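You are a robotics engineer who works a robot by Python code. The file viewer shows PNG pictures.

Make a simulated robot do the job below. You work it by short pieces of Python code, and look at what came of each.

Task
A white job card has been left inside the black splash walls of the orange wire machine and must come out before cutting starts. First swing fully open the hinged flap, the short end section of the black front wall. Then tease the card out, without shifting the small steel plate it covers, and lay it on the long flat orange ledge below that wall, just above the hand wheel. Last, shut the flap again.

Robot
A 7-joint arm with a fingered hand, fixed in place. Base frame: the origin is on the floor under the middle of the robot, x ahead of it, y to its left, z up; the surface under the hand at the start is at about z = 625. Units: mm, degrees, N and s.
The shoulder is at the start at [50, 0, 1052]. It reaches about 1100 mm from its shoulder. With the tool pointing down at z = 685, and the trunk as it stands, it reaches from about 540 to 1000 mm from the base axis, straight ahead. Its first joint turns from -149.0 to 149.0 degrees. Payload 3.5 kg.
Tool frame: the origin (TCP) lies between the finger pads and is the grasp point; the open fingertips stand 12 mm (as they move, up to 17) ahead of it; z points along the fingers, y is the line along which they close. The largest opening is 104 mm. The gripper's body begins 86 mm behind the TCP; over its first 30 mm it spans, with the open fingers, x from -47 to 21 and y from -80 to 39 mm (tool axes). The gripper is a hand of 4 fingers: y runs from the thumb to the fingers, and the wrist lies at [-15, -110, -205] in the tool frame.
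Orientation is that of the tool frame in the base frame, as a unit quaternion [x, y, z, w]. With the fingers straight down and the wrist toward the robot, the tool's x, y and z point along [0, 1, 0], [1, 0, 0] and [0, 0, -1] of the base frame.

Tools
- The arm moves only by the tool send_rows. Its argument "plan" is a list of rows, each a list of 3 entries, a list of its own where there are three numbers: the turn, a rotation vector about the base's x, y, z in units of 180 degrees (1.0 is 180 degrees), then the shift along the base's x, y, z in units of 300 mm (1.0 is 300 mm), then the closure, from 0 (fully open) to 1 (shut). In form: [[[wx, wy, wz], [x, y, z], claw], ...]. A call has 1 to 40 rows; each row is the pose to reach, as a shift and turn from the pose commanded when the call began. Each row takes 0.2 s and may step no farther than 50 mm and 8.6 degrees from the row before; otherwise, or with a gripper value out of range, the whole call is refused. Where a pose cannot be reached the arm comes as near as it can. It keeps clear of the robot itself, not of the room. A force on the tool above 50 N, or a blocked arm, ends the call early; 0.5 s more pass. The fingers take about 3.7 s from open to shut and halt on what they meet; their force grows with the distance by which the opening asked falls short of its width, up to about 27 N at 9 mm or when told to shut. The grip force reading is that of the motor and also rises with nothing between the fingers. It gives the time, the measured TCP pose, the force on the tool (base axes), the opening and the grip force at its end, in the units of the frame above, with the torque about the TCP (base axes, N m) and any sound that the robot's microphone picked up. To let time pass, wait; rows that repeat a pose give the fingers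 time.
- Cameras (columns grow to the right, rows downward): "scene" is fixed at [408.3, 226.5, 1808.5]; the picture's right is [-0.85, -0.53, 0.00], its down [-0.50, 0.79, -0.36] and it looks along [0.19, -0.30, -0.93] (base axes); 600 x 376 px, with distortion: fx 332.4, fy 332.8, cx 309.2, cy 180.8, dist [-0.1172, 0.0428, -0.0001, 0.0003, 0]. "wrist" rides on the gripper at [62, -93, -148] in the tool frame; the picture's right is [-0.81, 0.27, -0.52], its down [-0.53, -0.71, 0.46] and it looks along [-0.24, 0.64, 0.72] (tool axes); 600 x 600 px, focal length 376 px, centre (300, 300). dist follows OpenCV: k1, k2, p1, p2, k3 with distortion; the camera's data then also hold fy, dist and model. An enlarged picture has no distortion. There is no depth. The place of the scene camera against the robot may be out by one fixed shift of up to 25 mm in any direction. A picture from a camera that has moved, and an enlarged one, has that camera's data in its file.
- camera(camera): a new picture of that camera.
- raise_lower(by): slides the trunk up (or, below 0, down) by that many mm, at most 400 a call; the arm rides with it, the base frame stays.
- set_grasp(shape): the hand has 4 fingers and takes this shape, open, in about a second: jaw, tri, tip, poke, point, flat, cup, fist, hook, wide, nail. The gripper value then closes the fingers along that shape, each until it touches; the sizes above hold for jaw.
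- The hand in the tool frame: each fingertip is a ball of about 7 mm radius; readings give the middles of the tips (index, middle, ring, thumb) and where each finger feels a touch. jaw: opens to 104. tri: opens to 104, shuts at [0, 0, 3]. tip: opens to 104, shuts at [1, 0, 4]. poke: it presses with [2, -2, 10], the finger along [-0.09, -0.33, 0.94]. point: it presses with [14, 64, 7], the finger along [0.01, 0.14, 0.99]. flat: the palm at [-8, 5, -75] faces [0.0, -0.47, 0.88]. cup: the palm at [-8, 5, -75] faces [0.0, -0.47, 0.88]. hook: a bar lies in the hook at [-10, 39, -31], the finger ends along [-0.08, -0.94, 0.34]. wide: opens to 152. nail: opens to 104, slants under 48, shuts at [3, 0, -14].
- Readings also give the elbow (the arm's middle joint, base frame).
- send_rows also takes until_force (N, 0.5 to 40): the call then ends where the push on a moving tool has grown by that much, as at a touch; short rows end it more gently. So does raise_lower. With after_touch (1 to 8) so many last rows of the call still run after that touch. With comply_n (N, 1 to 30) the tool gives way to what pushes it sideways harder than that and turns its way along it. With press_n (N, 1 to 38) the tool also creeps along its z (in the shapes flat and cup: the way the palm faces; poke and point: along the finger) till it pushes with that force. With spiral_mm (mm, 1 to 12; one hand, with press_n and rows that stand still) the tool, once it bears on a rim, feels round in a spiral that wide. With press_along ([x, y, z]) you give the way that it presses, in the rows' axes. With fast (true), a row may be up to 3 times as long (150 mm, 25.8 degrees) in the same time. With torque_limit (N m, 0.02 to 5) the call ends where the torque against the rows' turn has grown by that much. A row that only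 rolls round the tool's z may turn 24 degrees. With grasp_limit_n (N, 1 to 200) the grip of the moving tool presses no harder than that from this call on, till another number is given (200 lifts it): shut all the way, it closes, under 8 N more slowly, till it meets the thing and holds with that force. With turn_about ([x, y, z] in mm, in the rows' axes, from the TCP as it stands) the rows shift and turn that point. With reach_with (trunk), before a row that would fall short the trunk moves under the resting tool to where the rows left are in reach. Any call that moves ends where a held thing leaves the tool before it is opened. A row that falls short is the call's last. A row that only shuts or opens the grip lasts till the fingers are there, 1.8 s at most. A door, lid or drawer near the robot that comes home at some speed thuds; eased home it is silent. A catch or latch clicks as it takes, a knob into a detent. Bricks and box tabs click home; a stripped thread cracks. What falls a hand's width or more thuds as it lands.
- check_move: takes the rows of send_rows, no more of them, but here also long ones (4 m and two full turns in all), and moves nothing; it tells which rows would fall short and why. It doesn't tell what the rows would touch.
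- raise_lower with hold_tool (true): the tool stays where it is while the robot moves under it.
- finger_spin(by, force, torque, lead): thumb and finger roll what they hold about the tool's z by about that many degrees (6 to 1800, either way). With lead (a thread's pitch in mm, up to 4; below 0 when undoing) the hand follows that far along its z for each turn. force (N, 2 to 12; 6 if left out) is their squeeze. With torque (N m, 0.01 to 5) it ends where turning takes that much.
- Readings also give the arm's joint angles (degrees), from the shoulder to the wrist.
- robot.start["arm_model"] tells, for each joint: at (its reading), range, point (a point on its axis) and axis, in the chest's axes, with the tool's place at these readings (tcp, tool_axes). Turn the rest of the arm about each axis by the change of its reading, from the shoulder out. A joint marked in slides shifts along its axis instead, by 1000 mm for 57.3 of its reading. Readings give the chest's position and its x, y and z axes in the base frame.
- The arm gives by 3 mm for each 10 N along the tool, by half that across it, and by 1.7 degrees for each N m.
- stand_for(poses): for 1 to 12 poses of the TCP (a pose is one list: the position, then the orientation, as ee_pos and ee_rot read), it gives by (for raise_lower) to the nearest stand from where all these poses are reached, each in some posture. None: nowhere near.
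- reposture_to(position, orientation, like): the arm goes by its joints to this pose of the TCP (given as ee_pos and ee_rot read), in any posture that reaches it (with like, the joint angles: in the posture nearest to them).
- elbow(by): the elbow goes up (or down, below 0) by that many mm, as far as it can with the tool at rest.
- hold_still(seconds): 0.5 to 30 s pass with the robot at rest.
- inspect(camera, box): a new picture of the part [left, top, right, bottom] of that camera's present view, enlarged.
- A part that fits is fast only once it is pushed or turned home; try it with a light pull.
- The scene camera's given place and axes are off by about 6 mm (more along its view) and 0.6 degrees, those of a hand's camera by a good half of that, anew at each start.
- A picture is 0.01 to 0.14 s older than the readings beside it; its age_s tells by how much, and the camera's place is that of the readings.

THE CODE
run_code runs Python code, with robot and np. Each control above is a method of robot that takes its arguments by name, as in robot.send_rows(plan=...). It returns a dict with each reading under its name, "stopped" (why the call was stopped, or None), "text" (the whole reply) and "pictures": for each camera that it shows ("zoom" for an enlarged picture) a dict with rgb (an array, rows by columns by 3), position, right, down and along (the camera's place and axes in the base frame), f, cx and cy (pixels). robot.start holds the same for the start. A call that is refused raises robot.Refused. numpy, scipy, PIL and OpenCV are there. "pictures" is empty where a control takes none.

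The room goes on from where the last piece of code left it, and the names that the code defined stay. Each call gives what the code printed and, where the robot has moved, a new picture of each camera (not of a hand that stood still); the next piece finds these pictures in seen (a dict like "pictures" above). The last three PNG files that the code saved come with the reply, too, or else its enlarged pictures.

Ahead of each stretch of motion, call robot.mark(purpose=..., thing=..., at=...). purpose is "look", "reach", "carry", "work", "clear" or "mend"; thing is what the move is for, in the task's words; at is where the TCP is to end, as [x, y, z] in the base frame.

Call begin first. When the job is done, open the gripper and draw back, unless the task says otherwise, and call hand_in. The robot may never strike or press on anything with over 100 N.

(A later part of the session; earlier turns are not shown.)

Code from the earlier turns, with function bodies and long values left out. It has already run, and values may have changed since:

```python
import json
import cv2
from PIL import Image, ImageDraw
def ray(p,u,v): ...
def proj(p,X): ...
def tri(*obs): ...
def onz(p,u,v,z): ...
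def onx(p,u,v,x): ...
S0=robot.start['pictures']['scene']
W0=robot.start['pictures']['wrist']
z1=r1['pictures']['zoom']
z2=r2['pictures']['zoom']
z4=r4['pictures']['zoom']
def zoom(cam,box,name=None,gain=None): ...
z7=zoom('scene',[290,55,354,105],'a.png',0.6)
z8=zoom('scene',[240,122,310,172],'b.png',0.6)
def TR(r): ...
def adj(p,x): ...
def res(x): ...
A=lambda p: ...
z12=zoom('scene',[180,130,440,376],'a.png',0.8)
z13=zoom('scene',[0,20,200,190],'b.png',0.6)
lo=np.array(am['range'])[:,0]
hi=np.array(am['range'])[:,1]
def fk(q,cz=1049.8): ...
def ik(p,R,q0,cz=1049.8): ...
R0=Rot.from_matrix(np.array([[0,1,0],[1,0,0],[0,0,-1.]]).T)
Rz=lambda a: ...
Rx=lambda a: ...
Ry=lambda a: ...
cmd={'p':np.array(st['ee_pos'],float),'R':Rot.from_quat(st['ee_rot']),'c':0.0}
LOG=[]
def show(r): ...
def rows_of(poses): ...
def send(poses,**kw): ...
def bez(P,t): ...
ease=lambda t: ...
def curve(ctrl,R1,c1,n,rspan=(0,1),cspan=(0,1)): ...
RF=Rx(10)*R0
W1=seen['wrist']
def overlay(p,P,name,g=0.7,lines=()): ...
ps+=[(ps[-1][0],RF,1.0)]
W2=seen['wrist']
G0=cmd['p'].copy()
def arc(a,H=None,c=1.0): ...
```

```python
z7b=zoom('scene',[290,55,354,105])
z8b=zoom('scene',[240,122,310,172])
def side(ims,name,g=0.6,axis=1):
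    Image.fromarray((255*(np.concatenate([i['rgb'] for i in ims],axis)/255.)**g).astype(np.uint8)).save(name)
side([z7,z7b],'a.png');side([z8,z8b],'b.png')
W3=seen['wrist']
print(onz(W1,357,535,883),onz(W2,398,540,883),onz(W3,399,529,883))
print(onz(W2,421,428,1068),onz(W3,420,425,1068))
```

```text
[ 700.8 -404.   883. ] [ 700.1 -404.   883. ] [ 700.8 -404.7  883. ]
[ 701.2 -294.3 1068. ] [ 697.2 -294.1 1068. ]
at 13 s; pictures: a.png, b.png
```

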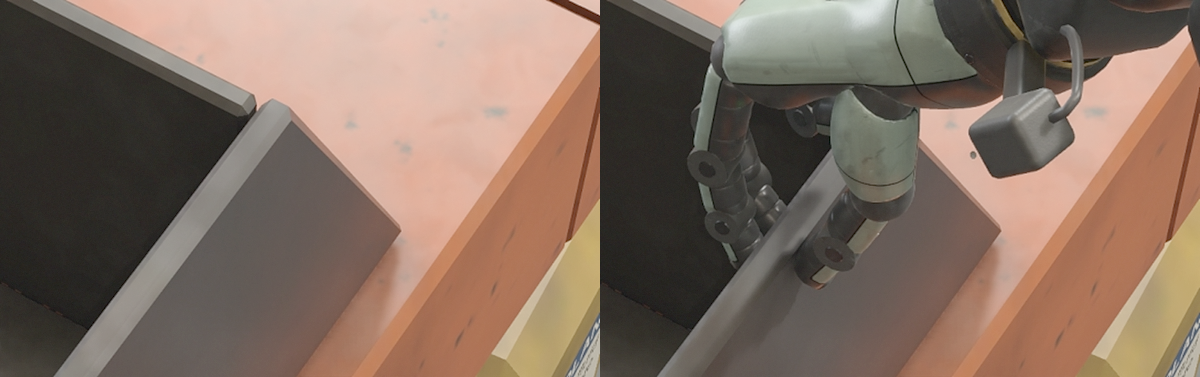

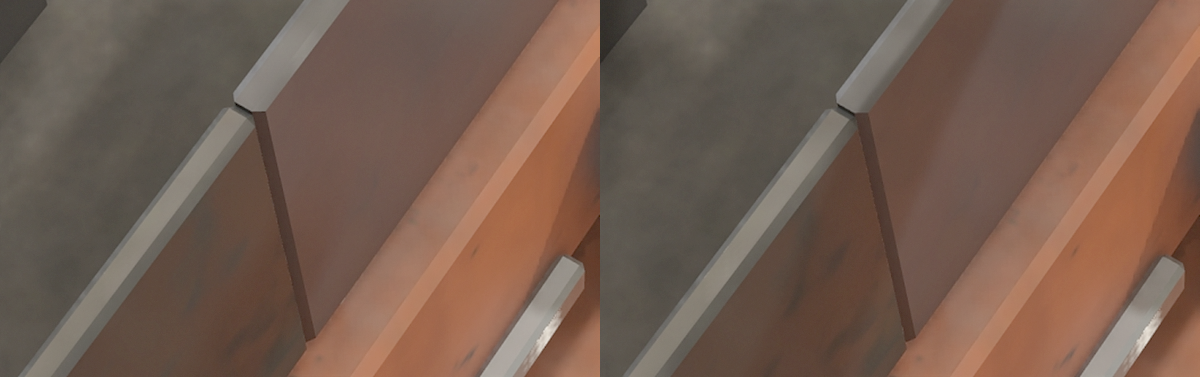

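```python
def crop(z,b,s=6): return cv2.resize(z['rgb'][b[1]:b[3],b[0]:b[2]],None,fx=s,fy=s,interpolation=cv2.INTER_CUBIC)
d1=np.clip(128+4*(z8b['rgb'].astype(int)-z8['rgb']),0,255).astype(np.uint8)
d2=np.clip(128+4*(z7b['rgb'].astype(int)-z7['rgb']),0,255).astype(np.uint8)
Image.fromarray(np.concatenate([d1,d2],1)).save('a.png')
side([{'rgb':crop(z8,[210,70,310,150])},{'rgb':crop(z8b,[210,70,310,150])}],'b.png')
```

```text
at 13 s; pictures: a.png, b.png
```

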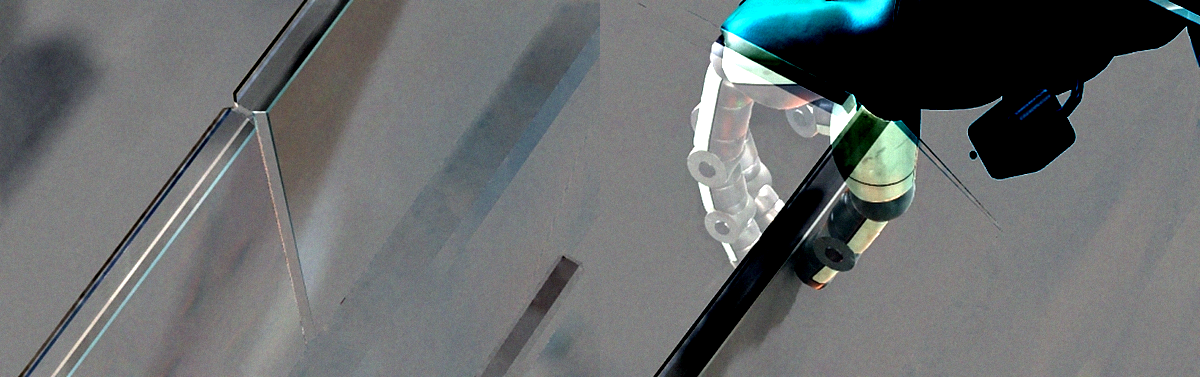

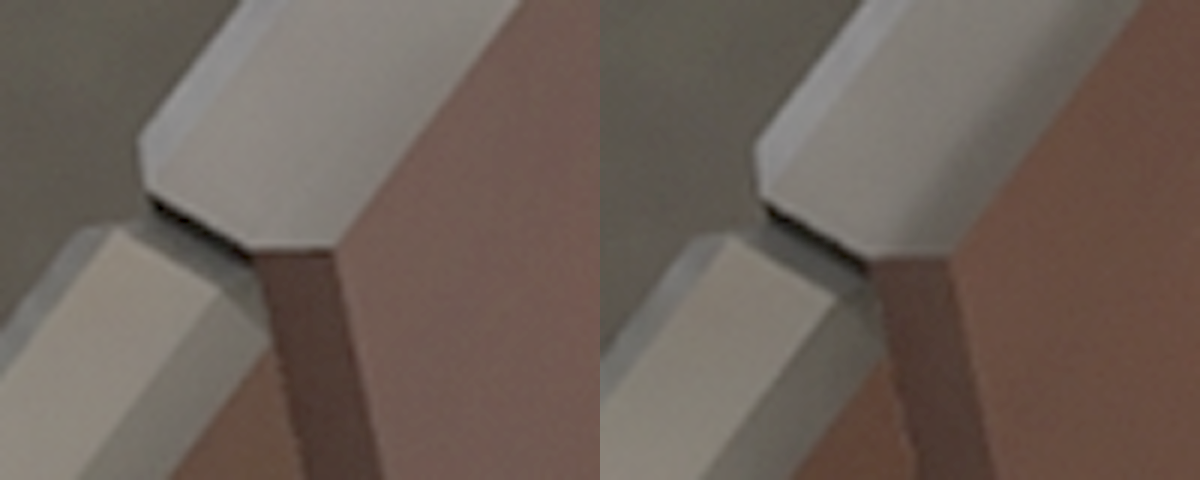

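```python
def dif(a,b,k=4): return np.clip(128+k*(b['rgb'].astype(int)-a['rgb']),0,255).astype(np.uint8)
z12b=zoom('scene',[180,130,440,376]);z13b=zoom('scene',[0,20,200,190]);z1b=zoom('scene',[130,30,260,160]);z2b=zoom('scene',[240,50,370,180])
Image.fromarray(np.concatenate([np.concatenate([dif(z12,z12b),dif(z13,z13b)],1),np.concatenate([dif(z1,z1b),dif(z2,z2b)],1)],0)).save('a.png')
Image.fromarray(cv2.resize(dif(S0,seen['scene']),None,fx=2,fy=2)).save('b.png')
z18=zoom('scene',[0,260,190,376],'c.png',0.6)
```

```text
at 13 s; pictures: a.png, b.png, c.png
```

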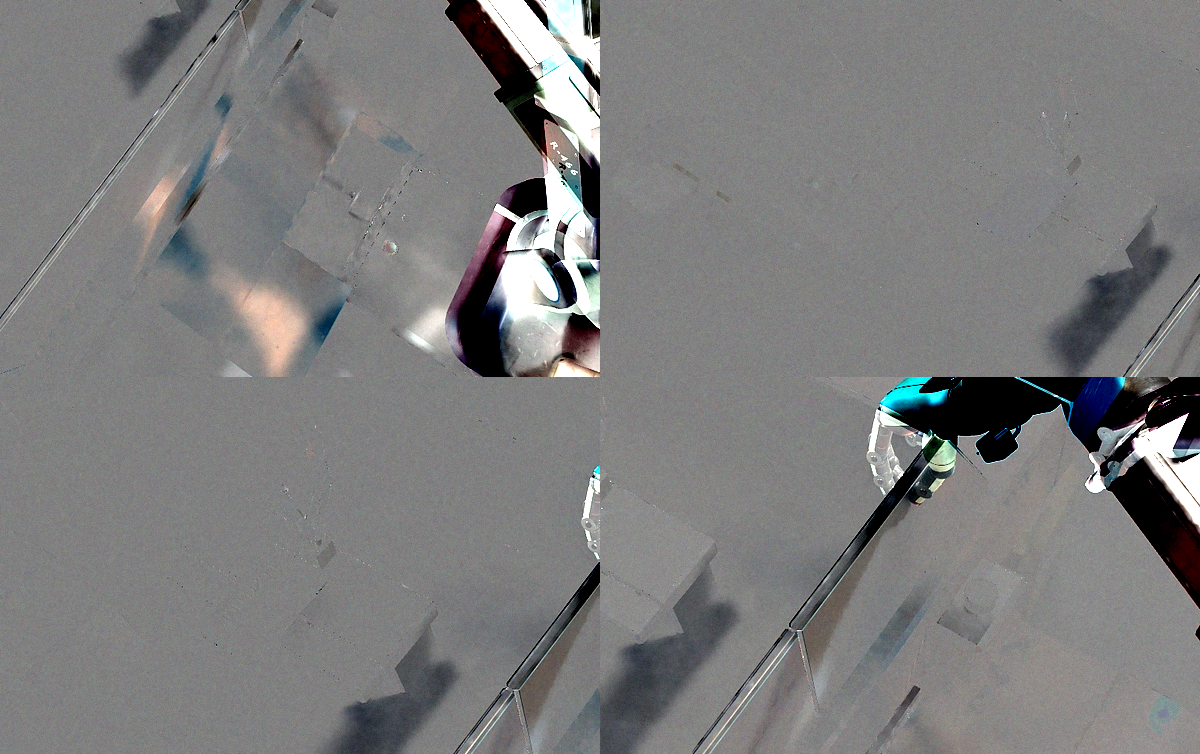

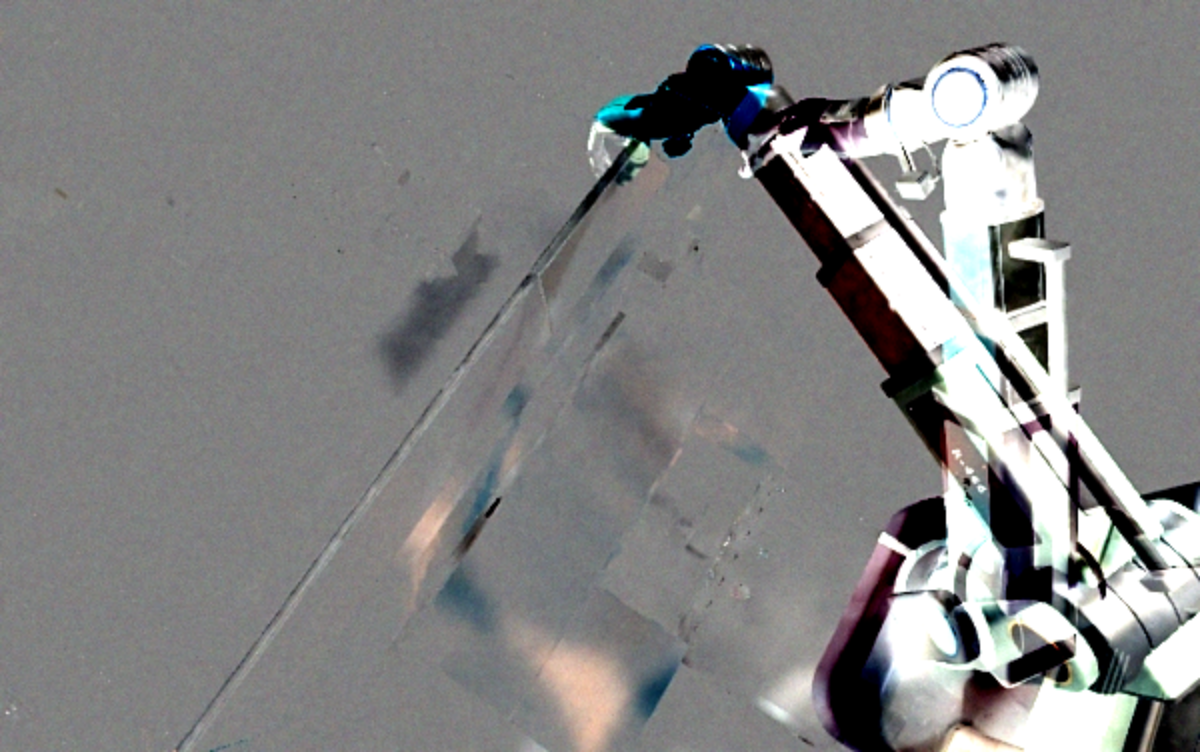

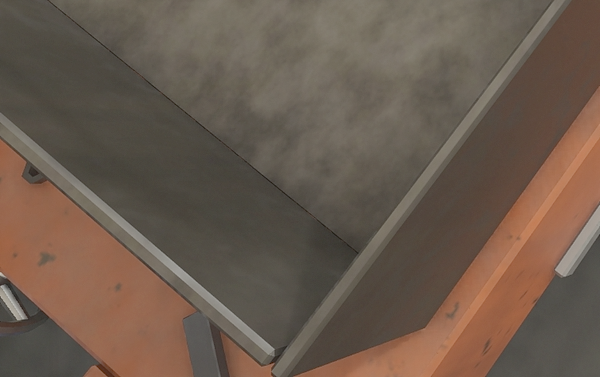

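```python
print(np.degrees((TR(LOG[-1])[1]*RF.inv()).as_rotvec()))
print('pedestal foot',tri((W1,184,280),(W2,197,256),(A(z1),404,314)))
for z in (883,890): print('side wall foot',onz(W1,288,385,z),onz(W1,378,130,z),onz(A(z7),85,325,z),onz(A(z7),0,281,z),onz(z4,452,285,z))
print('side wall top',onz(A(z7),243,103,1070),onz(A(z7),255,95,1070),onz(A(z7),40,0,1070),tri((W1,429,46),(W2,451,20),(W0,406,50)))
for tilt in (10,20,30):
    q=np.array(LOG[-1]['joint angles']);print('tilt',tilt)
    for a in (0,20,30,40,45,50,60):
        p=np.array([708,-53,940])+Rz(-a).apply([0,-298,0]);Rr=Rz(-a)*Rx(tilt)*R0
        q=ik(p,Rr,q,1214);print(a,q,'OK' if np.all((q>=lo)&(q<=hi)) else 'xx')
z19=zoom('wrist',[340,390,500,560],'a.png',0.6)
```

```text
[-0.  -0.4 -2.2]
pedestal foot (array([952.1, -98.5, 782.4]), [4.4, 11.0, 14.2])
side wall foot [ 816.3 -288.7  883. ] [1513.8 -291.3  883. ] [ 794.6 -285.9  883. ] [ 839.9 -285.4  883. ] [ 954.6 -287.5  883. ]
side wall foot [ 812.5 -287.3  890. ] [1497.4 -289.8  890. ] [ 791.7 -281.8  890. ] [ 836.6 -281.4  890. ] [ 945.7 -285.9  890. ]
side wall top [ 719.  -291.3 1070. ] [ 717.2 -296.8 1070. ] [ 809.  -291.8 1070. ] (array([1560.8, -297.3, 1059.3]), [1.6, 0.6, 1.5])
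tilt 10
0 [ 36.2  83.7   8.1   8.1  32.4 -60.8 -43.2] OK
20 [ 38.2  82.3   4.6   4.6  24.3 -51.  -25. ] OK
30 [ 37.6  81.3   2.8   2.8  17.5 -46.3 -12.4] OK
40 [ 35.4  80.1   1.    1.    7.7 -42.5   4. ] OK
45 [ 33.5  79.4   0.2   0.2   1.4 -41.3  14.1] OK
50 [ 31.   78.7  -0.5  -0.5  -5.7 -40.8  25.4] xx
60 [ 23.6  77.2  -1.8  -1.8 -21.  -43.3  50.7] xx
tilt 20
0 [ 38.5  83.    8.8   8.8  39.8 -67.  -42.5] OK
20 [ 41.5  81.3   4.9   4.9  35.2 -55.3 -28.4] OK
30 [ 41.5  80.1   3.    3.   30.9 -49.  -18.8] OK
40 [ 39.9  78.6   1.1   1.1  23.9 -42.3  -5.7] OK
45 [ 38.3  77.6   0.1   0.1  18.6 -39.1   3. ] OK
50 [ 36.   76.6  -0.7  -0.7  11.7 -36.3  13.9] xx
60 [ 28.6  74.4  -2.2  -2.2  -8.3 -33.5  43.4] xx
tilt 30
0 [ 40.4  81.8   9.4   9.4  46.6 -72.8 -41.1] OK
20 [ 44.3  79.8   5.4   5.4  45.  -60.  -30.5] OK
30 [ 45.   78.3   3.3   3.3  43.  -52.5 -23.8] OK
40 [ 44.1  76.4   1.2   1.2  39.5 -44.1 -14.9] OK
45 [ 42.9  75.2   0.2   0.2  36.5 -39.4  -8.8] OK
50 [ 40.9  73.8  -0.8  -0.8  31.9 -34.4  -0.8] xx
60 [ 33.8  70.6  -2.5  -2.5  12.7 -25.1  27.2] xx
at 13 s; pictures: a.png
```

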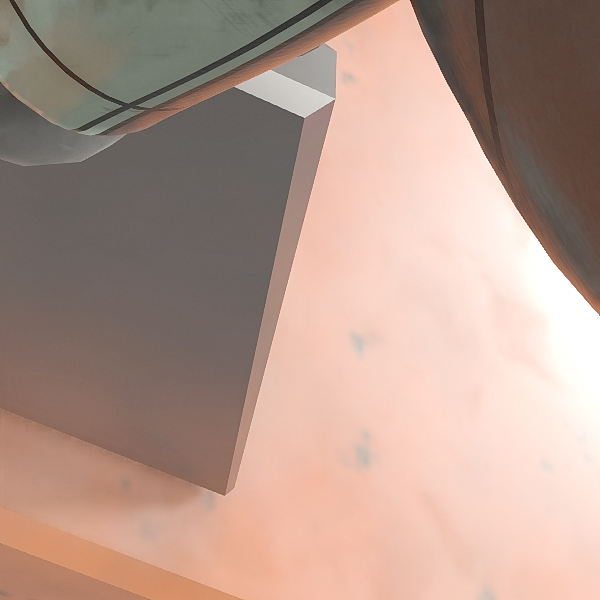

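```python
print(robot.check_move(plan=[[[0,0,0],[0,0,0],1.0]])['text'])
cmd['p'],cmd['R'],_=arc(2.2)
robot.mark(purpose='mend',thing='hinged flap',at=list(map(float,arc(0)[0])))
r=send([arc(1.5),arc(0.8),arc(0.2),(G0+[1,0,0],RF,1.0)],until_force=9)
z8c=zoom('scene',[240,122,310,172]);z7c=zoom('scene',[290,55,354,105])
Image.fromarray(np.concatenate([dif(z8,z8c),dif(z7,z7c)],1)).save('a.png')
```

```text
every row is in reach
fingertips at the last pose, as now bent (base frame): [[720.0, -225.0, 1053.0], [721.0, -243.0, 1050.0], [700.0, -270.0, 1115.0], [698.0, -233.0, 1053.0]]
t: 13.9
ee_pos: [709.1, -234.2, 1056.0]
ee_rot: [0.703, 0.706, 0.061, -0.061]
wrist_force: [-5.3, 0.1, 0.3]
moment: [0.01, 0.03, 0.01]
grip_width: 11.2
finger_force: 12.3
shape: tri
fingertips: [[8.5, 13.0, 2.6], [-8.5, 12.7, 3.2], [-25.2, -3.5, -64.6], [-0.6, -10.0, 2.7]]
touch: [[8.7, 8.3, 3.2], [-8.8, 8.8, 3.1], -, [-0.5, -4.8, 3.3]]
joint angles: [27.3, 93.7, 6.3, 6.3, 26.2, -65.3, -29.2]
elbow: [513.1, -238.6, 1250.8]
joints allow a turn about the tool's z of: [130.0, -50.0]
trunk travel left (down, up): [-700.0, 10.0]
chest position: [-0.8, 0.2, 1213.8]
chest axes: [[1.0, -0.0001, 0.001], [0.0001, 1.0, 0.0], [-0.001, 0.0, 1.0]]
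at 14 s; pictures: scene, wrist, a.png
```

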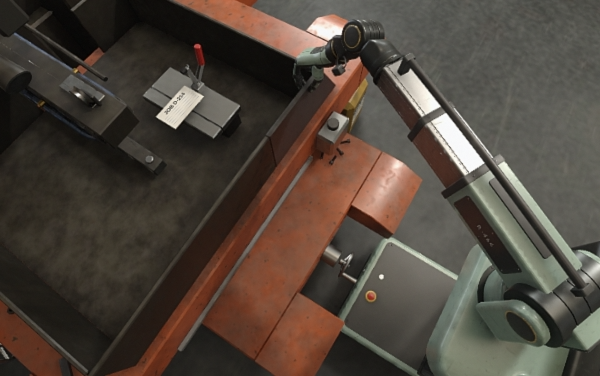

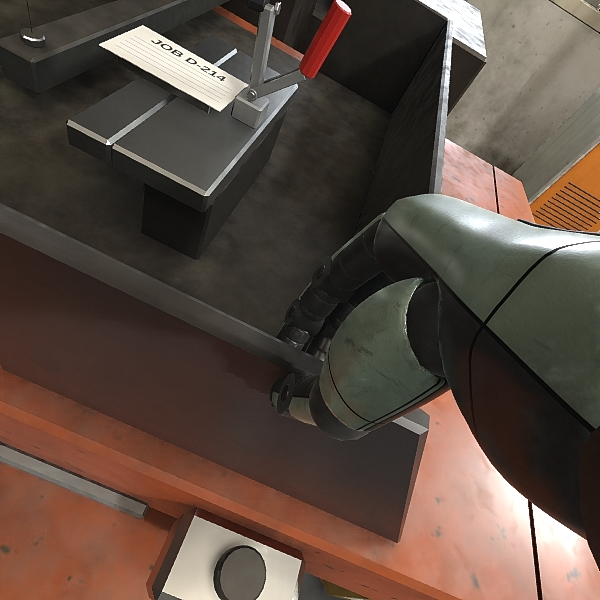

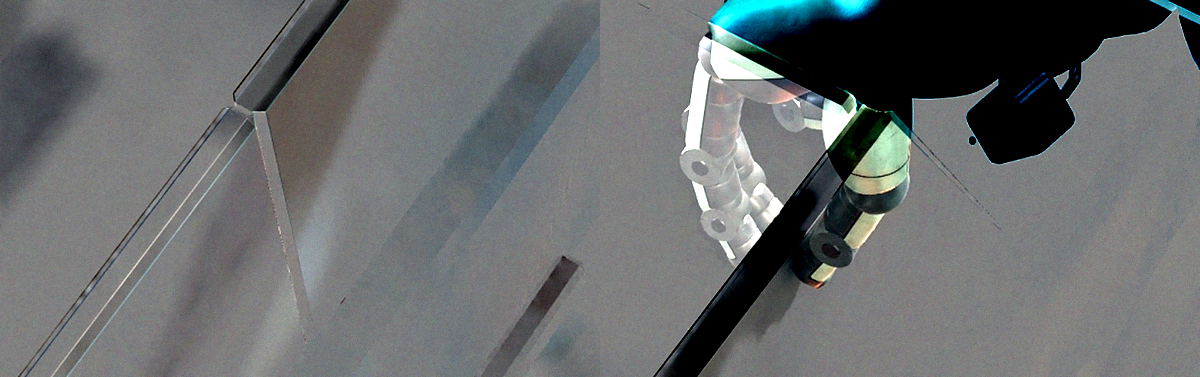

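```python
RT=Rx(20)*R0
robot.mark(purpose='reach',thing='hinged flap',at=[708,-351,941])
p0=cmd['p'].copy()
ps=[(p0+[-1,0,0],RF,0.55)]
cmd['c']=0.55
sv=dict(cmd)
ps+=curve([[708,-232,1125],[708,-280,1125],[708,-375,1125],[708,-375,1050],[708,-372,965],[708,-351,941]],RT,0.55,16,rspan=(0.1,0.8))
for p,R_,c in ps: print(p,p+R_.apply([9,29,4]),p+R_.apply([-9,29,4]))
```

```text
[ 707. -233. 1054.] [ 736.  -223.4 1051.6] [ 736.  -241.2 1048.5]
[ 708.  -233.  1056.9] [ 737.  -223.4 1054.5] [ 737.  -241.2 1051.4]
[ 708.  -233.4 1065.5] [ 737.  -223.9 1063.1] [ 737.  -241.6 1060. ]
[ 708.  -236.2 1079.2] [ 737.  -226.6 1076.9] [ 737.  -244.3 1073.7]
[ 708.  -245.4 1095.5] [ 737.  -235.8 1093.3] [ 737.  -253.4 1089.8]
[ 708.  -264.6 1107.6] [ 737.  -255.  1105.5] [ 737.  -272.6 1101.8]
[ 708.  -290.5 1110.1] [ 737.  -280.8 1108.3] [ 737.  -298.3 1104.1]
[ 708.  -317.6 1102.1] [ 737.  -307.9 1100.5] [ 737.  -325.3 1095.9]
[ 708.  -340.7 1083.9] [ 737.  -331.  1082.6] [ 737.  -348.2 1077.6]
[ 708.  -356.1 1058.9] [ 737.  -346.4 1057.8] [ 737.  -363.5 1052.4]
[ 708.  -363.9 1031.6] [ 737.  -354.1 1030.7] [ 737.  -371.1 1025. ]
[ 708.  -366.1 1005.5] [ 737.  -356.3 1004.8] [ 737.  -373.2  998.8]
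[ 708.  -364.7  982.6] [ 737.  -354.9  981.9] [ 737.  -371.8  975.8]
[ 708.  -361.3  964.1] [ 737.  -351.5  963.4] [ 737.  -368.4  957.3]
[ 708.  -356.9  950.9] [ 737.  -347.1  950.2] [ 737. -364.  944.]
[ 708.  -352.8  943.3] [ 737.  -343.   942.6] [ 737.  -359.9  936.5]
[ 708. -351.  941.] [ 737.  -341.2  940.3] [ 737.  -358.1  934.2]
at 14 s; pictures: none, as the robot has not moved
```

```python
ps+=[(ps[-1][0],RT,1.0)]
r=send(ps,grasp_limit_n=12)
```

```text
t: 20.4
ee_pos: [714.1, -353.7, 942.0]
ee_rot: [0.695, 0.698, 0.121, -0.122]
wrist_force: [0.4, 0.4, -0.6]
moment: [0.01, -0.01, 0.04]
grip_width: 10.6
finger_force: 11.7
shape: tri
fingertips: [[7.4, 9.6, 4.9], [-8.6, 10.1, 2.2], [-25.1, -6.2, -62.6], [-0.2, -12.1, 3.3]]
touch: [[7.8, 5.2, 3.8], [-9.0, 4.9, 2.6], -, [0.3, -7.8, 2.0]]
joint angles: [38.3, 83.2, 8.9, 8.9, 39.6, -67.3, -42.6]
elbow: [523.0, -376.5, 1143.3]
joints allow a turn about the tool's z of: [150.0, -80.0]
trunk travel left (down, up): [-700.0, 10.0]
chest position: [0.5, -0.5, 1215.0]
chest axes: [[1.0, 0.0, 0.0003], [0.0, 1.0, 0.0002], [-0.0003, -0.0002, 1.0]]
at 20 s; pictures: scene, wrist
```

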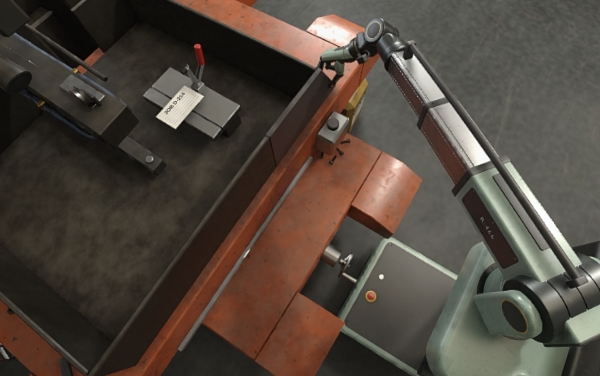

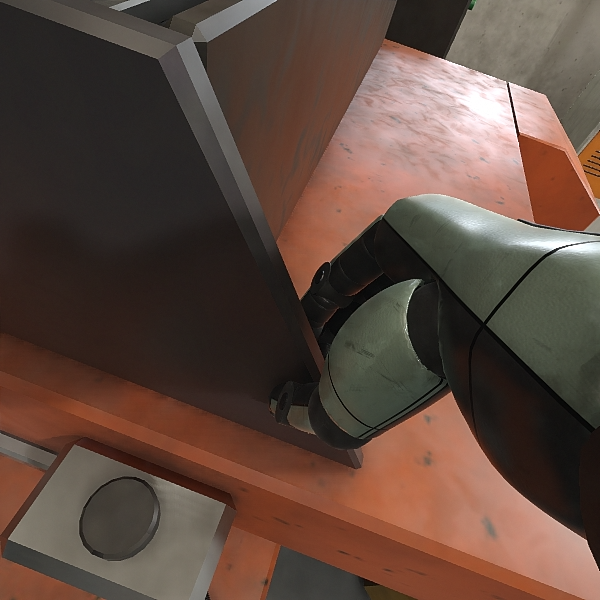

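```python
import re
def sync(r=None,verbose=True):
    # commanded position from the planner's fingertip report (nothing moves)
    r=r or LOG[-1]
    t=robot.check_move(plan=[[[0,0,0],[0,0,0],float(cmd['c'])]])['text']
    T=np.array(json.loads(re.search(r'base frame\): (\[\[.*\]\])',t).group(1)))
    p=(T-cmd['R'].apply(np.array(r['fingertips']))).mean(0)
    if verbose: print('cmd',cmd['p'],'->',p)
    cmd['p']=p
W4=seen['wrist']
sync()
G1=cmd['p'].copy();H1=np.array([711,-53,G1[2]])
def arcT(a,c=1.0): return (H1+Rz(-a).apply(G1-H1),Rz(-a)*RT,c)
robot.mark(purpose='work',thing='hinged flap',at=list(map(float,arcT(44)[0])))
r=send([arcT(a) for a in [0.4,1,1.7,2.5,3.4,4.3,5.2,6.1,7,8,9,10]],until_force=16)
z8c=zoom('scene',[240,122,310,172]);z2c=zoom('scene',[240,50,370,180])
Image.fromarray(np.concatenate([dif(z8,z8c),z2c['rgb']],1)).save('a.png')
```

```text
cmd [ 708. -351.  941.] -> [ 712.6 -352.3  942.5]
t: 22.0
ee_pos: [709.7, -352.3, 942.9]
ee_rot: [0.707, 0.685, 0.129, -0.116]
wrist_force: [4.8, -0.9, 0.2]
moment: [-0.04, -0.03, 0.0]
grip_width: 11.1
finger_force: 11.6
shape: tri
fingertips: [[9.2, 13.6, 3.3], [-8.2, 12.9, 4.9], [-24.4, -4.0, -65.2], [-0.5, -10.3, 0.7]]
touch: [[9.8, 7.6, 4.2], [-7.3, 9.1, 4.5], -, [0.3, -4.8, 0.3]]
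joint angles: [38.5, 83.1, 8.6, 8.6, 39.9, -65.4, -41.4]
elbow: [517.5, -369.3, 1141.9]
joints allow a turn about the tool's z of: [150.0, -90.0]
trunk travel left (down, up): [-700.0, 10.0]
chest position: [1.0, -0.6, 1214.9]
chest axes: [[1.0, -0.0002, -0.0002], [0.0002, 1.0, 0.0003], [0.0002, -0.0003, 1.0]]
stopped in row 5: the force on the tool changed by as much as was asked; the commanded pose now lies on the row's line, as far along as the tool got
at 22 s; pictures: scene, wrist, a.png
```

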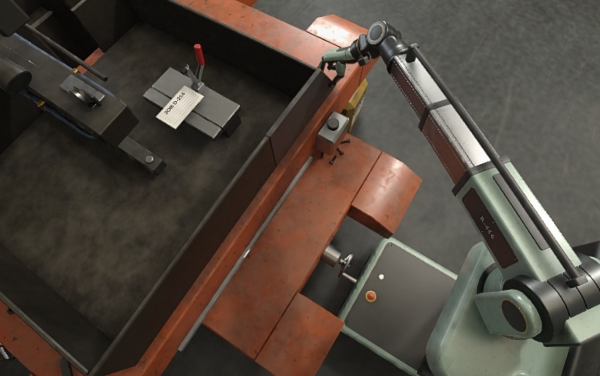

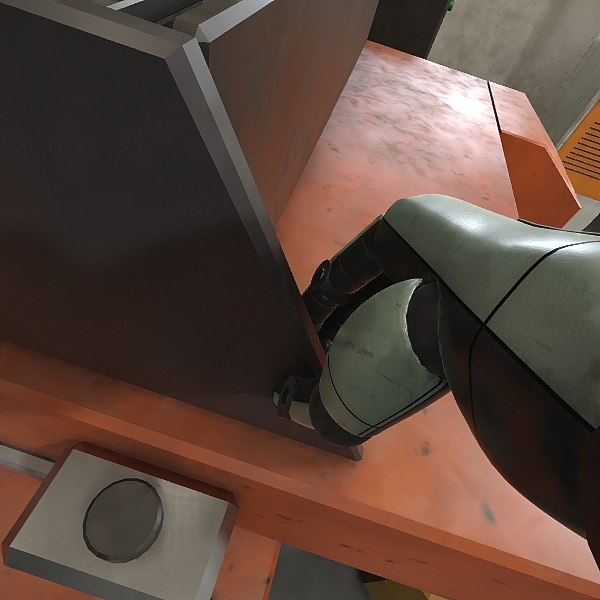

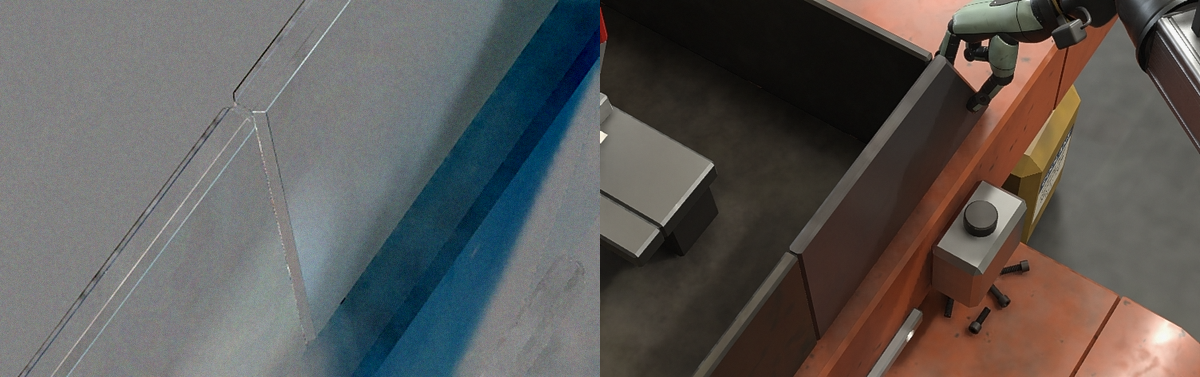

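```python
z7c=zoom('scene',[290,55,354,105])
Image.fromarray(np.concatenate([dif(z7,z7c),(255*(z7c['rgb']/255.)**0.6).astype(np.uint8)],1)).save('a.png')
z20=zoom('wrist',[110,0,310,200],'b.png',0.5)
z21=zoom('wrist',[230,360,390,520],'c.png',0.5)
```

```text
at 22 s; pictures: a.png, b.png, c.png
```

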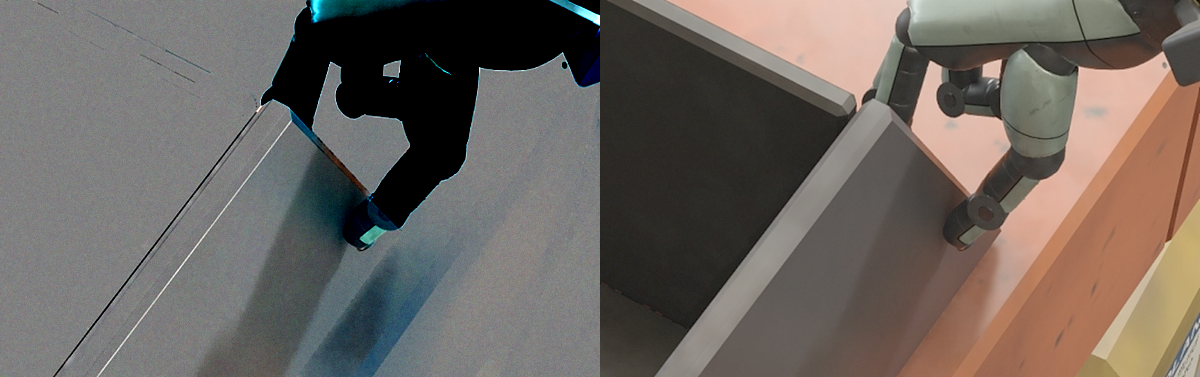

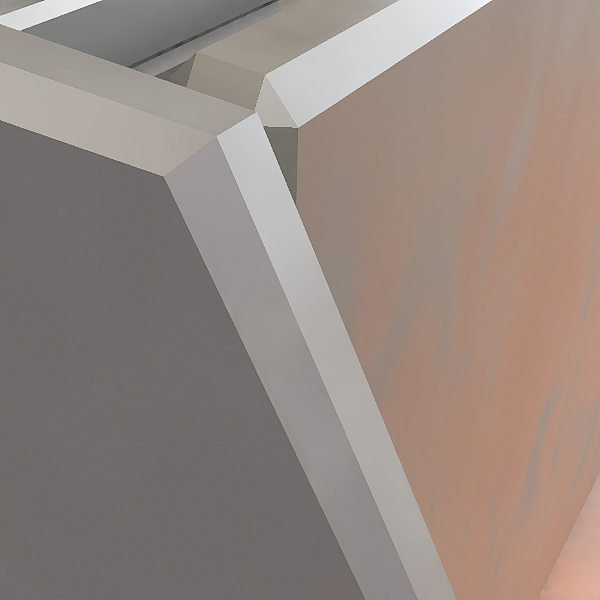

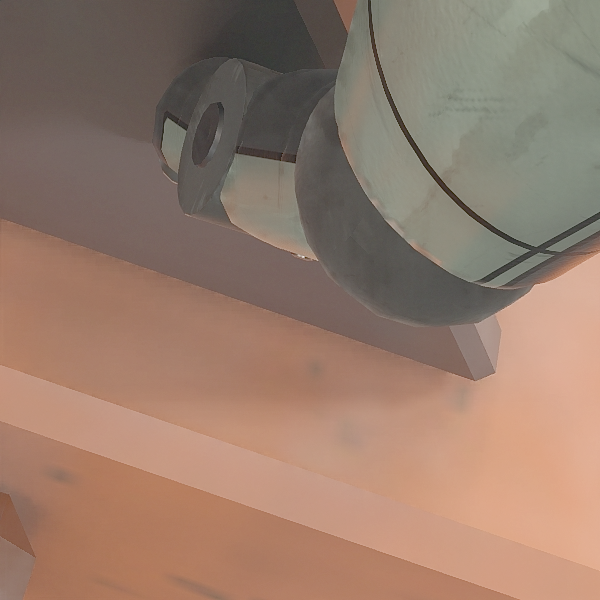

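```python
import glob,os
fs=sorted(glob.glob('*_zoom.png'))
ims={f:np.array(Image.open(f).convert('RGB')) for f in fs}
def like(z,box):
    return [f for f,i in ims.items() if i.shape==z['rgb'].shape and np.abs(i[box[1]:box[3],box[0]:box[2]].astype(int)-z['rgb'][box[1]:box[3],box[0]:box[2]]).mean()<3]
f7=like(z7,[0,0,80,200]);f8=like(z8,[100,100,250,300]);print(f7,f8)
from scipy.ndimage import map_coordinates,gaussian_filter1d
def edge(im,a,b,w=5):
    a=np.array(a,float);b=np.array(b,float);t=(b-a)/np.linalg.norm(b-a);n=np.array([t[1],-t[0]])
    if n[0]<0:n=-n
    s=np.arange(-w-3,w+3.01,0.1);L=np.linspace(0,1,int(np.linalg.norm(b-a))*2)
    Pn=a+(b-a)*L[:,None,None]+n*s[None,:,None]
    pr=np.stack([map_coordinates(im[...,k].astype(float),[Pn[...,1],Pn[...,0]],order=1).mean(0) for k in range(3)],1)
    g=np.linalg.norm(gaussian_filter1d(pr,8,axis=0,order=1),axis=1);g[:30]=0;g[-30:]=0
    i=g.argmax();return round(float(s[i]+0.1*0.5*(g[i-1]-g[i+1])/(g[i-1]-2*g[i]+g[i+1])),2)
for nm,a,b in [('wall top back',(210,123),(40,347)),('flap top back',(240,86),(298,8)),('flap top front',(272,104),(345,7)),('flap bottom',(320,330),(540,22)),('flap left upper',(268,120),(277,165)),('flap left lower',(303,290),(312,333)),('flap end top',(237,101),(250,109))]:
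    print(nm,[edge(ims[f],a,b,4) for f in f8])
for nm,a,b in [('side top',(5,0),(80,36)),('flap top back',(60,368),(120,290)),('flap top front',(100,372),(160,292)),('bottom',(305,366),(355,295)),('slant top',(325,148),(345,170)),('slant bot',(375,202),(397,226))]:
    print(nm,[edge(ims[f],a,b,4) for f in f7])
for z,X in ((z8,[705,-53,1070]),(z7,[705,-200,1070]),(z7,[700,-380,884])):
    print([proj(A(z),np.array(X)+d)-proj(A(z),X) for d in np.eye(3)])
```

```text
[] []
wall top back []
flap top back []
flap top front []
flap bottom []
flap left upper []
flap left lower []
flap end top []
side top []
flap top back []
flap top front []
bottom []
slant top []
slant bot []
[array([-2.5, -1.4]), array([-1.7,  2.3]), array([-0.3, -1.5])]
[array([-2.4, -1.2]), array([-1.5,  2. ]), array([-0.1, -1.7])]
[array([-1.9, -1. ]), array([-1.1,  1.6]), array([ 0.2, -1.4])]
at 22 s; pictures: none, as the robot has not moved
```

```python
print(len(fs))
for nm,a,b in [('wall top back',(210,123),(40,347)),('flap top back',(240,86),(298,8)),('flap top front',(272,104),(345,7)),('flap bottom',(320,330),(540,22)),('flap left upper',(268,120),(277,165)),('flap left lower',(303,290),(312,333)),('flap end top',(237,101),(250,109))]:
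    print(nm,[edge(f['rgb'],a,b,6) for f in (z8,z8b,z8c)])
for nm,a,b in [('side top',(5,0),(80,36)),('flap top back',(60,368),(120,290)),('flap top front',(100,372),(160,292)),('bottom',(305,366),(355,295)),('slant top',(325,148),(345,170)),('slant bot',(375,202),(397,226))]:
    print(nm,[edge(f['rgb'],a,b,6) for f in (z7,z7b,z7c)])
z22=zoom('scene',[0,0,200,125],'a.png',0.5)
z23=zoom('scene',[70,200,270,376],'b.png',0.5)
z24=zoom('scene',[150,0,350,110],'c.png',0.5)
```

```text
0
wall top back [0.41, 3.4, 1.13]
flap top back [-1.31, 1.62, -0.6]
flap top front [-1.24, 1.73, -0.52]
flap bottom [1.41, 1.43, 1.52]
flap left upper [-0.41, 1.6, 0.12]
flap left lower [2.18, 2.42, 2.24]
flap end top [-1.43, -1.31, -1.37]
side top [-0.03, -0.0, -0.0]
flap top back [-0.66, 2.08, -0.0]
flap top front [0.04, -5.95, 0.72]
bottom [-0.68, -0.69, -0.74]
slant top [2.06, 2.66, 2.21]
slant bot [2.32, 2.47, 5.1]
at 22 s; pictures: a.png, b.png, c.png
```

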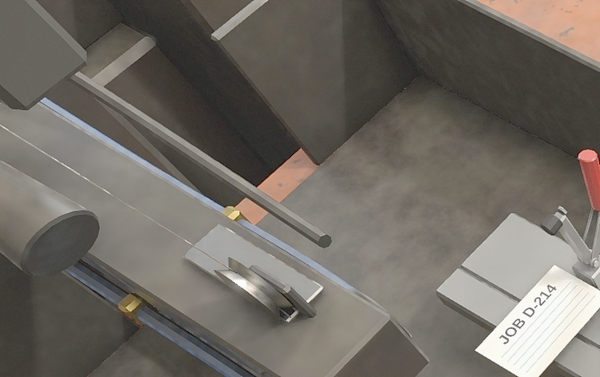

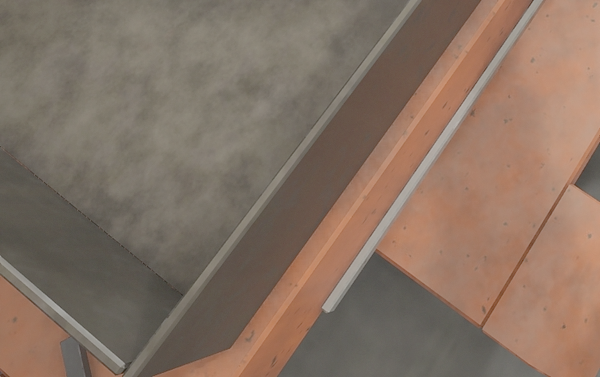

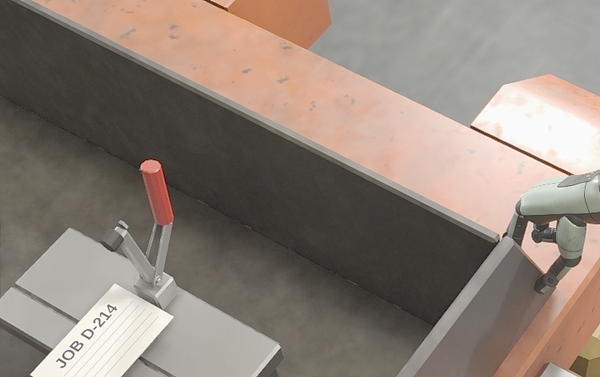

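```python
E8=[('wall top',(210,123),(40,347)),('flap top L',(240,86),(298,8)),('flap bottom L',(320,330),(540,22)),('flap left lower',(303,290),(312,333)),('flap end top',(237,101),(250,109))]
E7=[('side top',(5,0),(80,36)),('flap top R',(60,368),(120,290)),('flap bottom R',(305,366),(355,295))]
HIST=[]
def meas(w=6):
    a8=zoom('scene',[240,122,310,172]);a7=zoom('scene',[290,55,354,105]);HIST.append((a8,a7))
    print({nm:round(edge(a8['rgb'],a,b,w)-edge(z8['rgb'],a,b,6),2) for nm,a,b in E8},{nm:round(edge(a7['rgb'],a,b,w)-edge(z7['rgb'],a,b,6),2) for nm,a,b in E7})
    Image.fromarray(np.concatenate([np.concatenate([dif(z8,a8),dif(z7,a7)],1),(255*(np.concatenate([a8['rgb'],a7['rgb']],1)/255.)**0.6).astype(np.uint8)],0)).save('a.png')
meas()
r=robot.hold_still(seconds=2);show(r)
meas()
```

```text
{'wall top': 0.72, 'flap top L': 0.71, 'flap bottom L': 0.1, 'flap left lower': 0.05, 'flap end top': 0.05} {'side top': 0.04, 'flap top R': 0.66, 'flap bottom R': -0.07}
t: 24.0
ee_pos: [709.7, -352.0, 942.7]
ee_rot: [0.711, 0.682, 0.127, -0.118]
wrist_force: [5.9, -1.7, 0.7]
mean force: [5.31, -1.6, 0.26]
moment: [0.02, -0.08, -0.03]
grip_width: 11.7
finger_force: 12.3
shape: tri
fingertips: [[9.2, 13.6, 3.3], [-8.2, 12.9, 4.9], [-24.4, -4.0, -65.2], [-0.5, -10.3, 0.7]]
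touch: [[7.9, 8.0, 4.2], [-7.9, 8.4, 4.7], -, [0.4, -5.1, 0.6]]
joint angles: [38.4, 83.1, 8.6, 8.6, 39.3, -65.4, -40.5]
elbow: [516.3, -367.5, 1143.5]
trunk travel left (down, up): [-700.0, 10.0]
chest position: [1.0, -0.6, 1215.0]
chest axes: [[1.0, 0.0, -0.0001], [0.0, 1.0, 0.0004], [0.0001, -0.0004, 1.0]]
{'wall top': 0.69, 'flap top L': 0.68, 'flap bottom L': 0.11, 'flap left lower': 0.06, 'flap end top': 0.08} {'side top': 0.05, 'flap top R': 0.63, 'flap bottom R': -0.07}
at 24 s; pictures: scene, wrist, a.png
```

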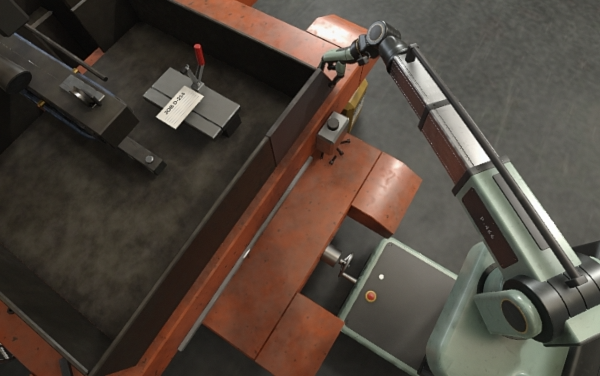

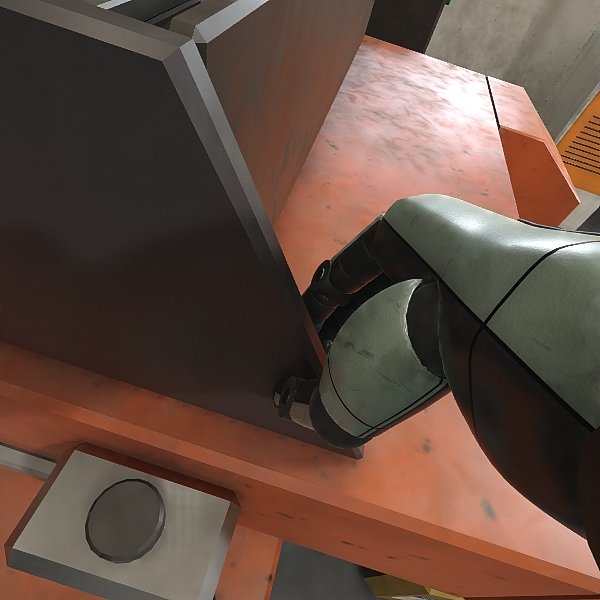

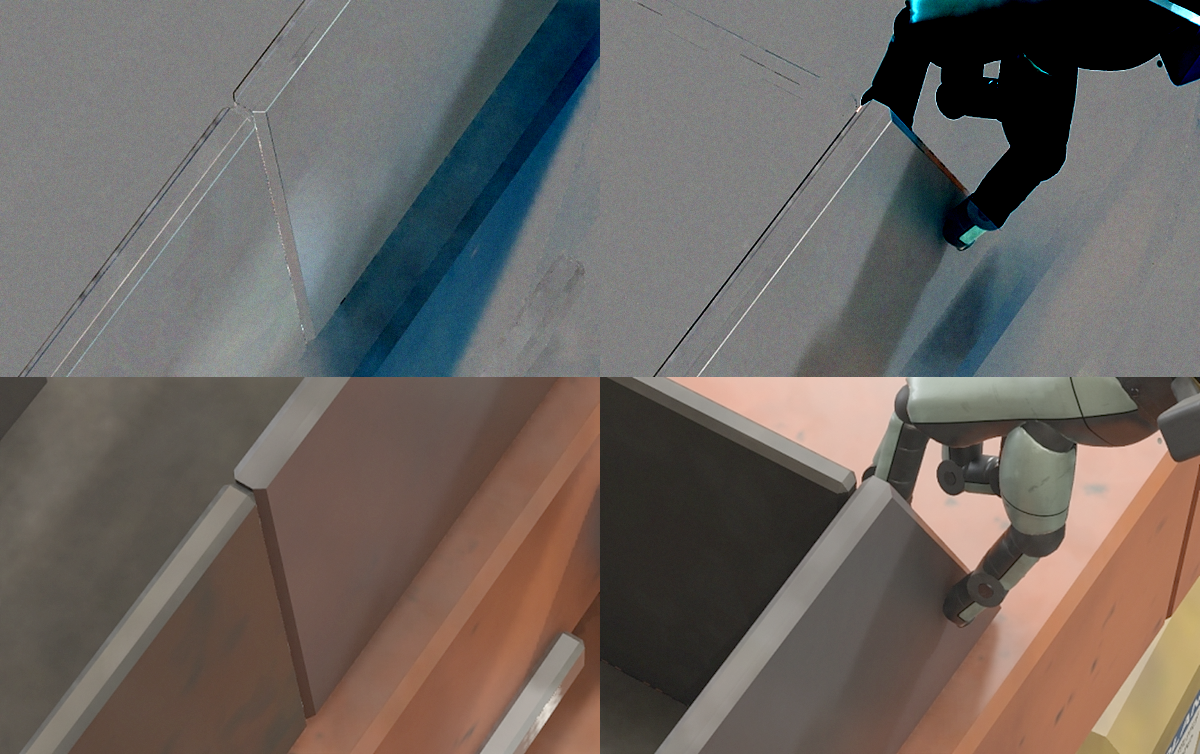

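```python
cmd['R']=TR(r)[1];sync()
r=send([(G1+[-1,0,0],Rz(-1)*RT,1.0),(G1+[2,0,0],RT,1.0),(G1+[4,0,0],RT,1.0),(G1+[6,0,0],RT,1.0)],until_force=16)
meas()
```

```text
cmd [ 709.7 -352.3  942.9] -> [ 707.7 -352.5  942. ]
t: 25.4
ee_pos: [713.0, -352.0, 944.6]
ee_rot: [0.695, 0.698, 0.12, -0.125]
wrist_force: [-9.3, -1.6, 1.5]
moment: [0.0, 0.05, 0.02]
grip_width: 10.6
finger_force: 12.4
shape: tri
fingertips: [[8.7, 9.8, 3.3], [-9.0, 10.0, 3.5], [-24.4, -4.0, -65.2], [-0.5, -14.0, 3.5]]
touch: [[9.2, 2.7, 2.2], [-9.3, 4.0, 4.6], -, [-0.3, -8.8, 2.7]]
joint angles: [38.2, 83.4, 9.0, 9.0, 39.2, -67.5, -42.0]
elbow: [530.0, -375.6, 1144.9]
joints allow a turn about the tool's z of: [150.0, -80.0]
trunk travel left (down, up): [-700.0, 10.0]
chest position: [-1.0, -1.4, 1215.4]
chest axes: [[1.0, -0.0001, 0.0013], [0.0001, 1.0, 0.0003], [-0.0013, -0.0003, 1.0]]
{'wall top': 0.57, 'flap top L': 0.55, 'flap bottom L': 0.12, 'flap left lower': 0.03, 'flap end top': 0.09} {'side top': 0.04, 'flap top R': 0.51, 'flap bottom R': -0.04}
at 25 s; pictures: scene, wrist, a.png
```

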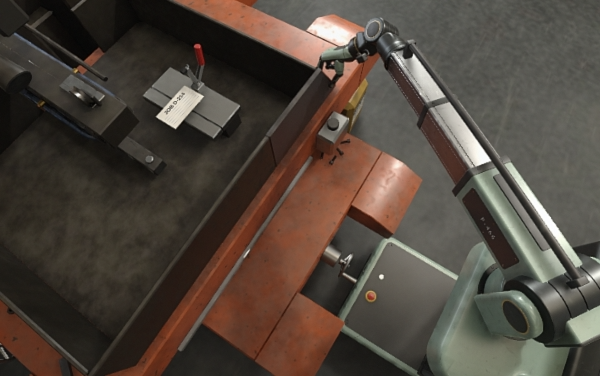

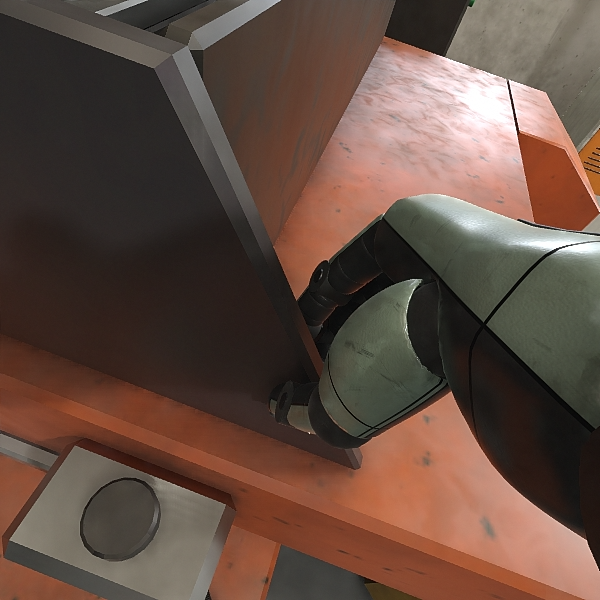

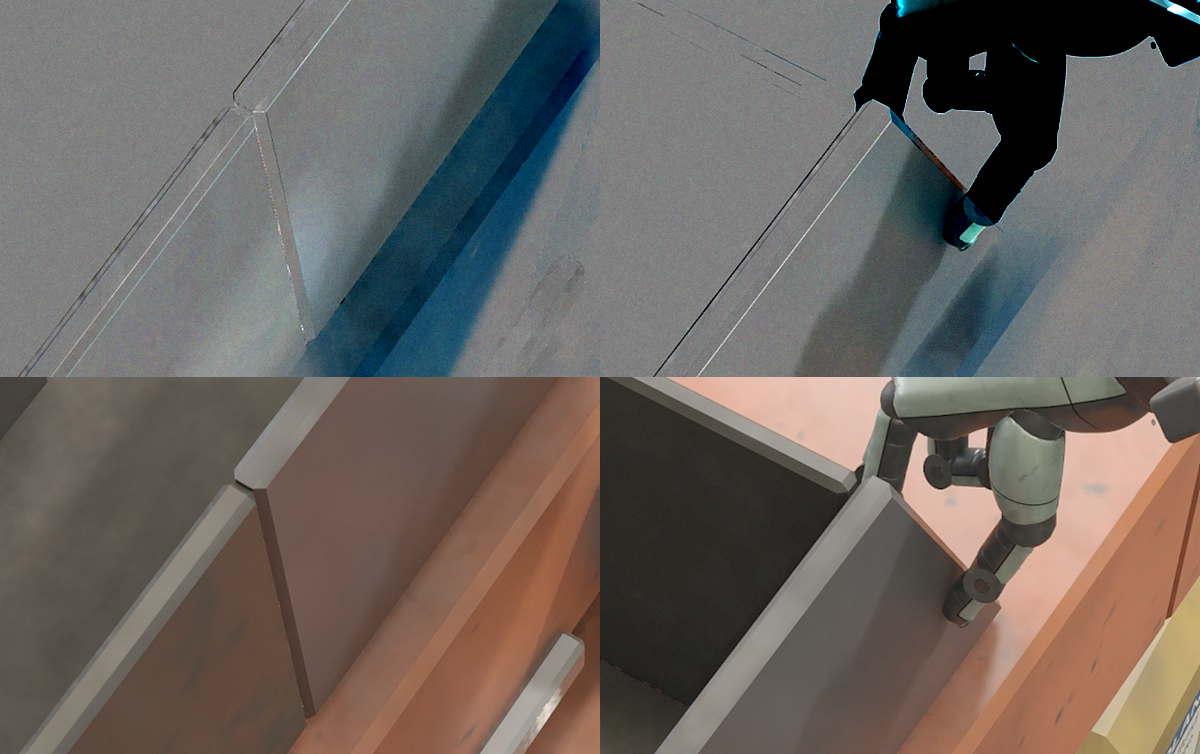

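```python
robot.mark(purpose='reach',thing='hinged flap',at=[710,-233,1054])
sync()
p0=np.array([712.,-352,942.5])
sv=dict(cmd);cmd['p']=p0;cmd['c']=0.55
ps=curve([[711,-360,1000],[710,-365,1060],[710,-365,1125],[710,-280,1125],[710,-232,1125],[710,-233,1054]],RF,0.55,15,rspan=(0.2,0.9))
cmd.update(sv)
for p,R_,c in ps: print(p,p+R_.apply([9,29,4]),p+R_.apply([-9,29,4]))
r=send([(p0,RT,0.55)]+ps+[(ps[-1][0],RF,1.0)],grasp_limit_n=16)
```

```text
cmd [ 718.6 -352.3  942.5] -> [ 719.  -352.1  942.8]
[ 711.9 -352.4  945.7] [ 740.9 -342.6  945. ] [ 740.9 -359.5  938.9]
[ 711.8 -353.7  955.2] [ 740.8 -343.9  954.5] [ 740.8 -360.8  948.4]
[ 711.5 -355.5  970.6] [ 740.5 -345.7  970. ] [ 740.5 -362.6  963.8]
[ 711.2 -357.4  991.3] [ 740.2 -347.5  990.6] [ 740.2 -364.5  984.5]
[ 710.9 -358.1 1016.5] [ 739.9 -348.3 1015.6] [ 739.9 -365.3 1009.7]
[ 710.5 -355.4 1044.7] [ 739.5 -345.6 1043.7] [ 739.5 -362.7 1038.1]
[ 710.3 -345.9 1073.4] [ 739.3 -336.1 1072.2] [ 739.3 -353.3 1067. ]
[ 710.1 -326.2 1097.1] [ 739.1 -316.5 1095.6] [ 739.1 -333.8 1090.9]
[ 710.  -298.9 1109.8] [ 739.  -289.2 1108. ] [ 739.  -306.7 1103.7]
[ 710.  -270.7 1110. ] [ 739.  -261.1 1108.1] [ 739.  -278.6 1104.2]
[ 710.  -248.4 1099.1] [ 739.  -238.8 1096.9] [ 739.  -256.5 1093.4]
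[ 710.  -237.  1081.9] [ 739.  -227.5 1079.6] [ 739.  -245.2 1076.3]
[ 710.  -233.6 1066.8] [ 739.  -224.  1064.5] [ 739.  -241.7 1061.3]
[ 710.  -233.  1057.2] [ 739.  -223.4 1054.9] [ 739.  -241.2 1051.7]
[ 710. -233. 1054.] [ 739.  -223.4 1051.6] [ 739.  -241.2 1048.5]
t: 31.9
ee_pos: [708.8, -234.2, 1053.4]
ee_rot: [0.705, 0.704, 0.062, -0.063]
wrist_force: [-0.6, 0.9, -0.6]
moment: [0.0, -0.05, 0.03]
grip_width: 11.3
finger_force: 16.0
shape: tri
fingertips: [[7.6, 12.6, 3.6], [-8.8, 12.4, 3.5], [-24.9, -6.7, -61.5], [-0.7, -9.5, 2.4]]
touch: [[7.9, 8.0, 4.0], [-9.4, 7.6, 3.5], -, [0.0, -4.7, 1.7]]
joint angles: [27.3, 93.6, 6.3, 6.3, 26.1, -65.1, -28.8]
elbow: [512.5, -239.8, 1246.5]
joints allow a turn about the tool's z of: [130.0, -50.0]
trunk travel left (down, up): [-700.0, 10.0]
chest position: [-0.9, -0.3, 1214.6]
chest axes: [[1.0, 0.0, 0.0003], [0.0, 1.0, 0.0], [-0.0003, 0.0, 1.0]]
at 32 s; pictures: scene, wrist
```

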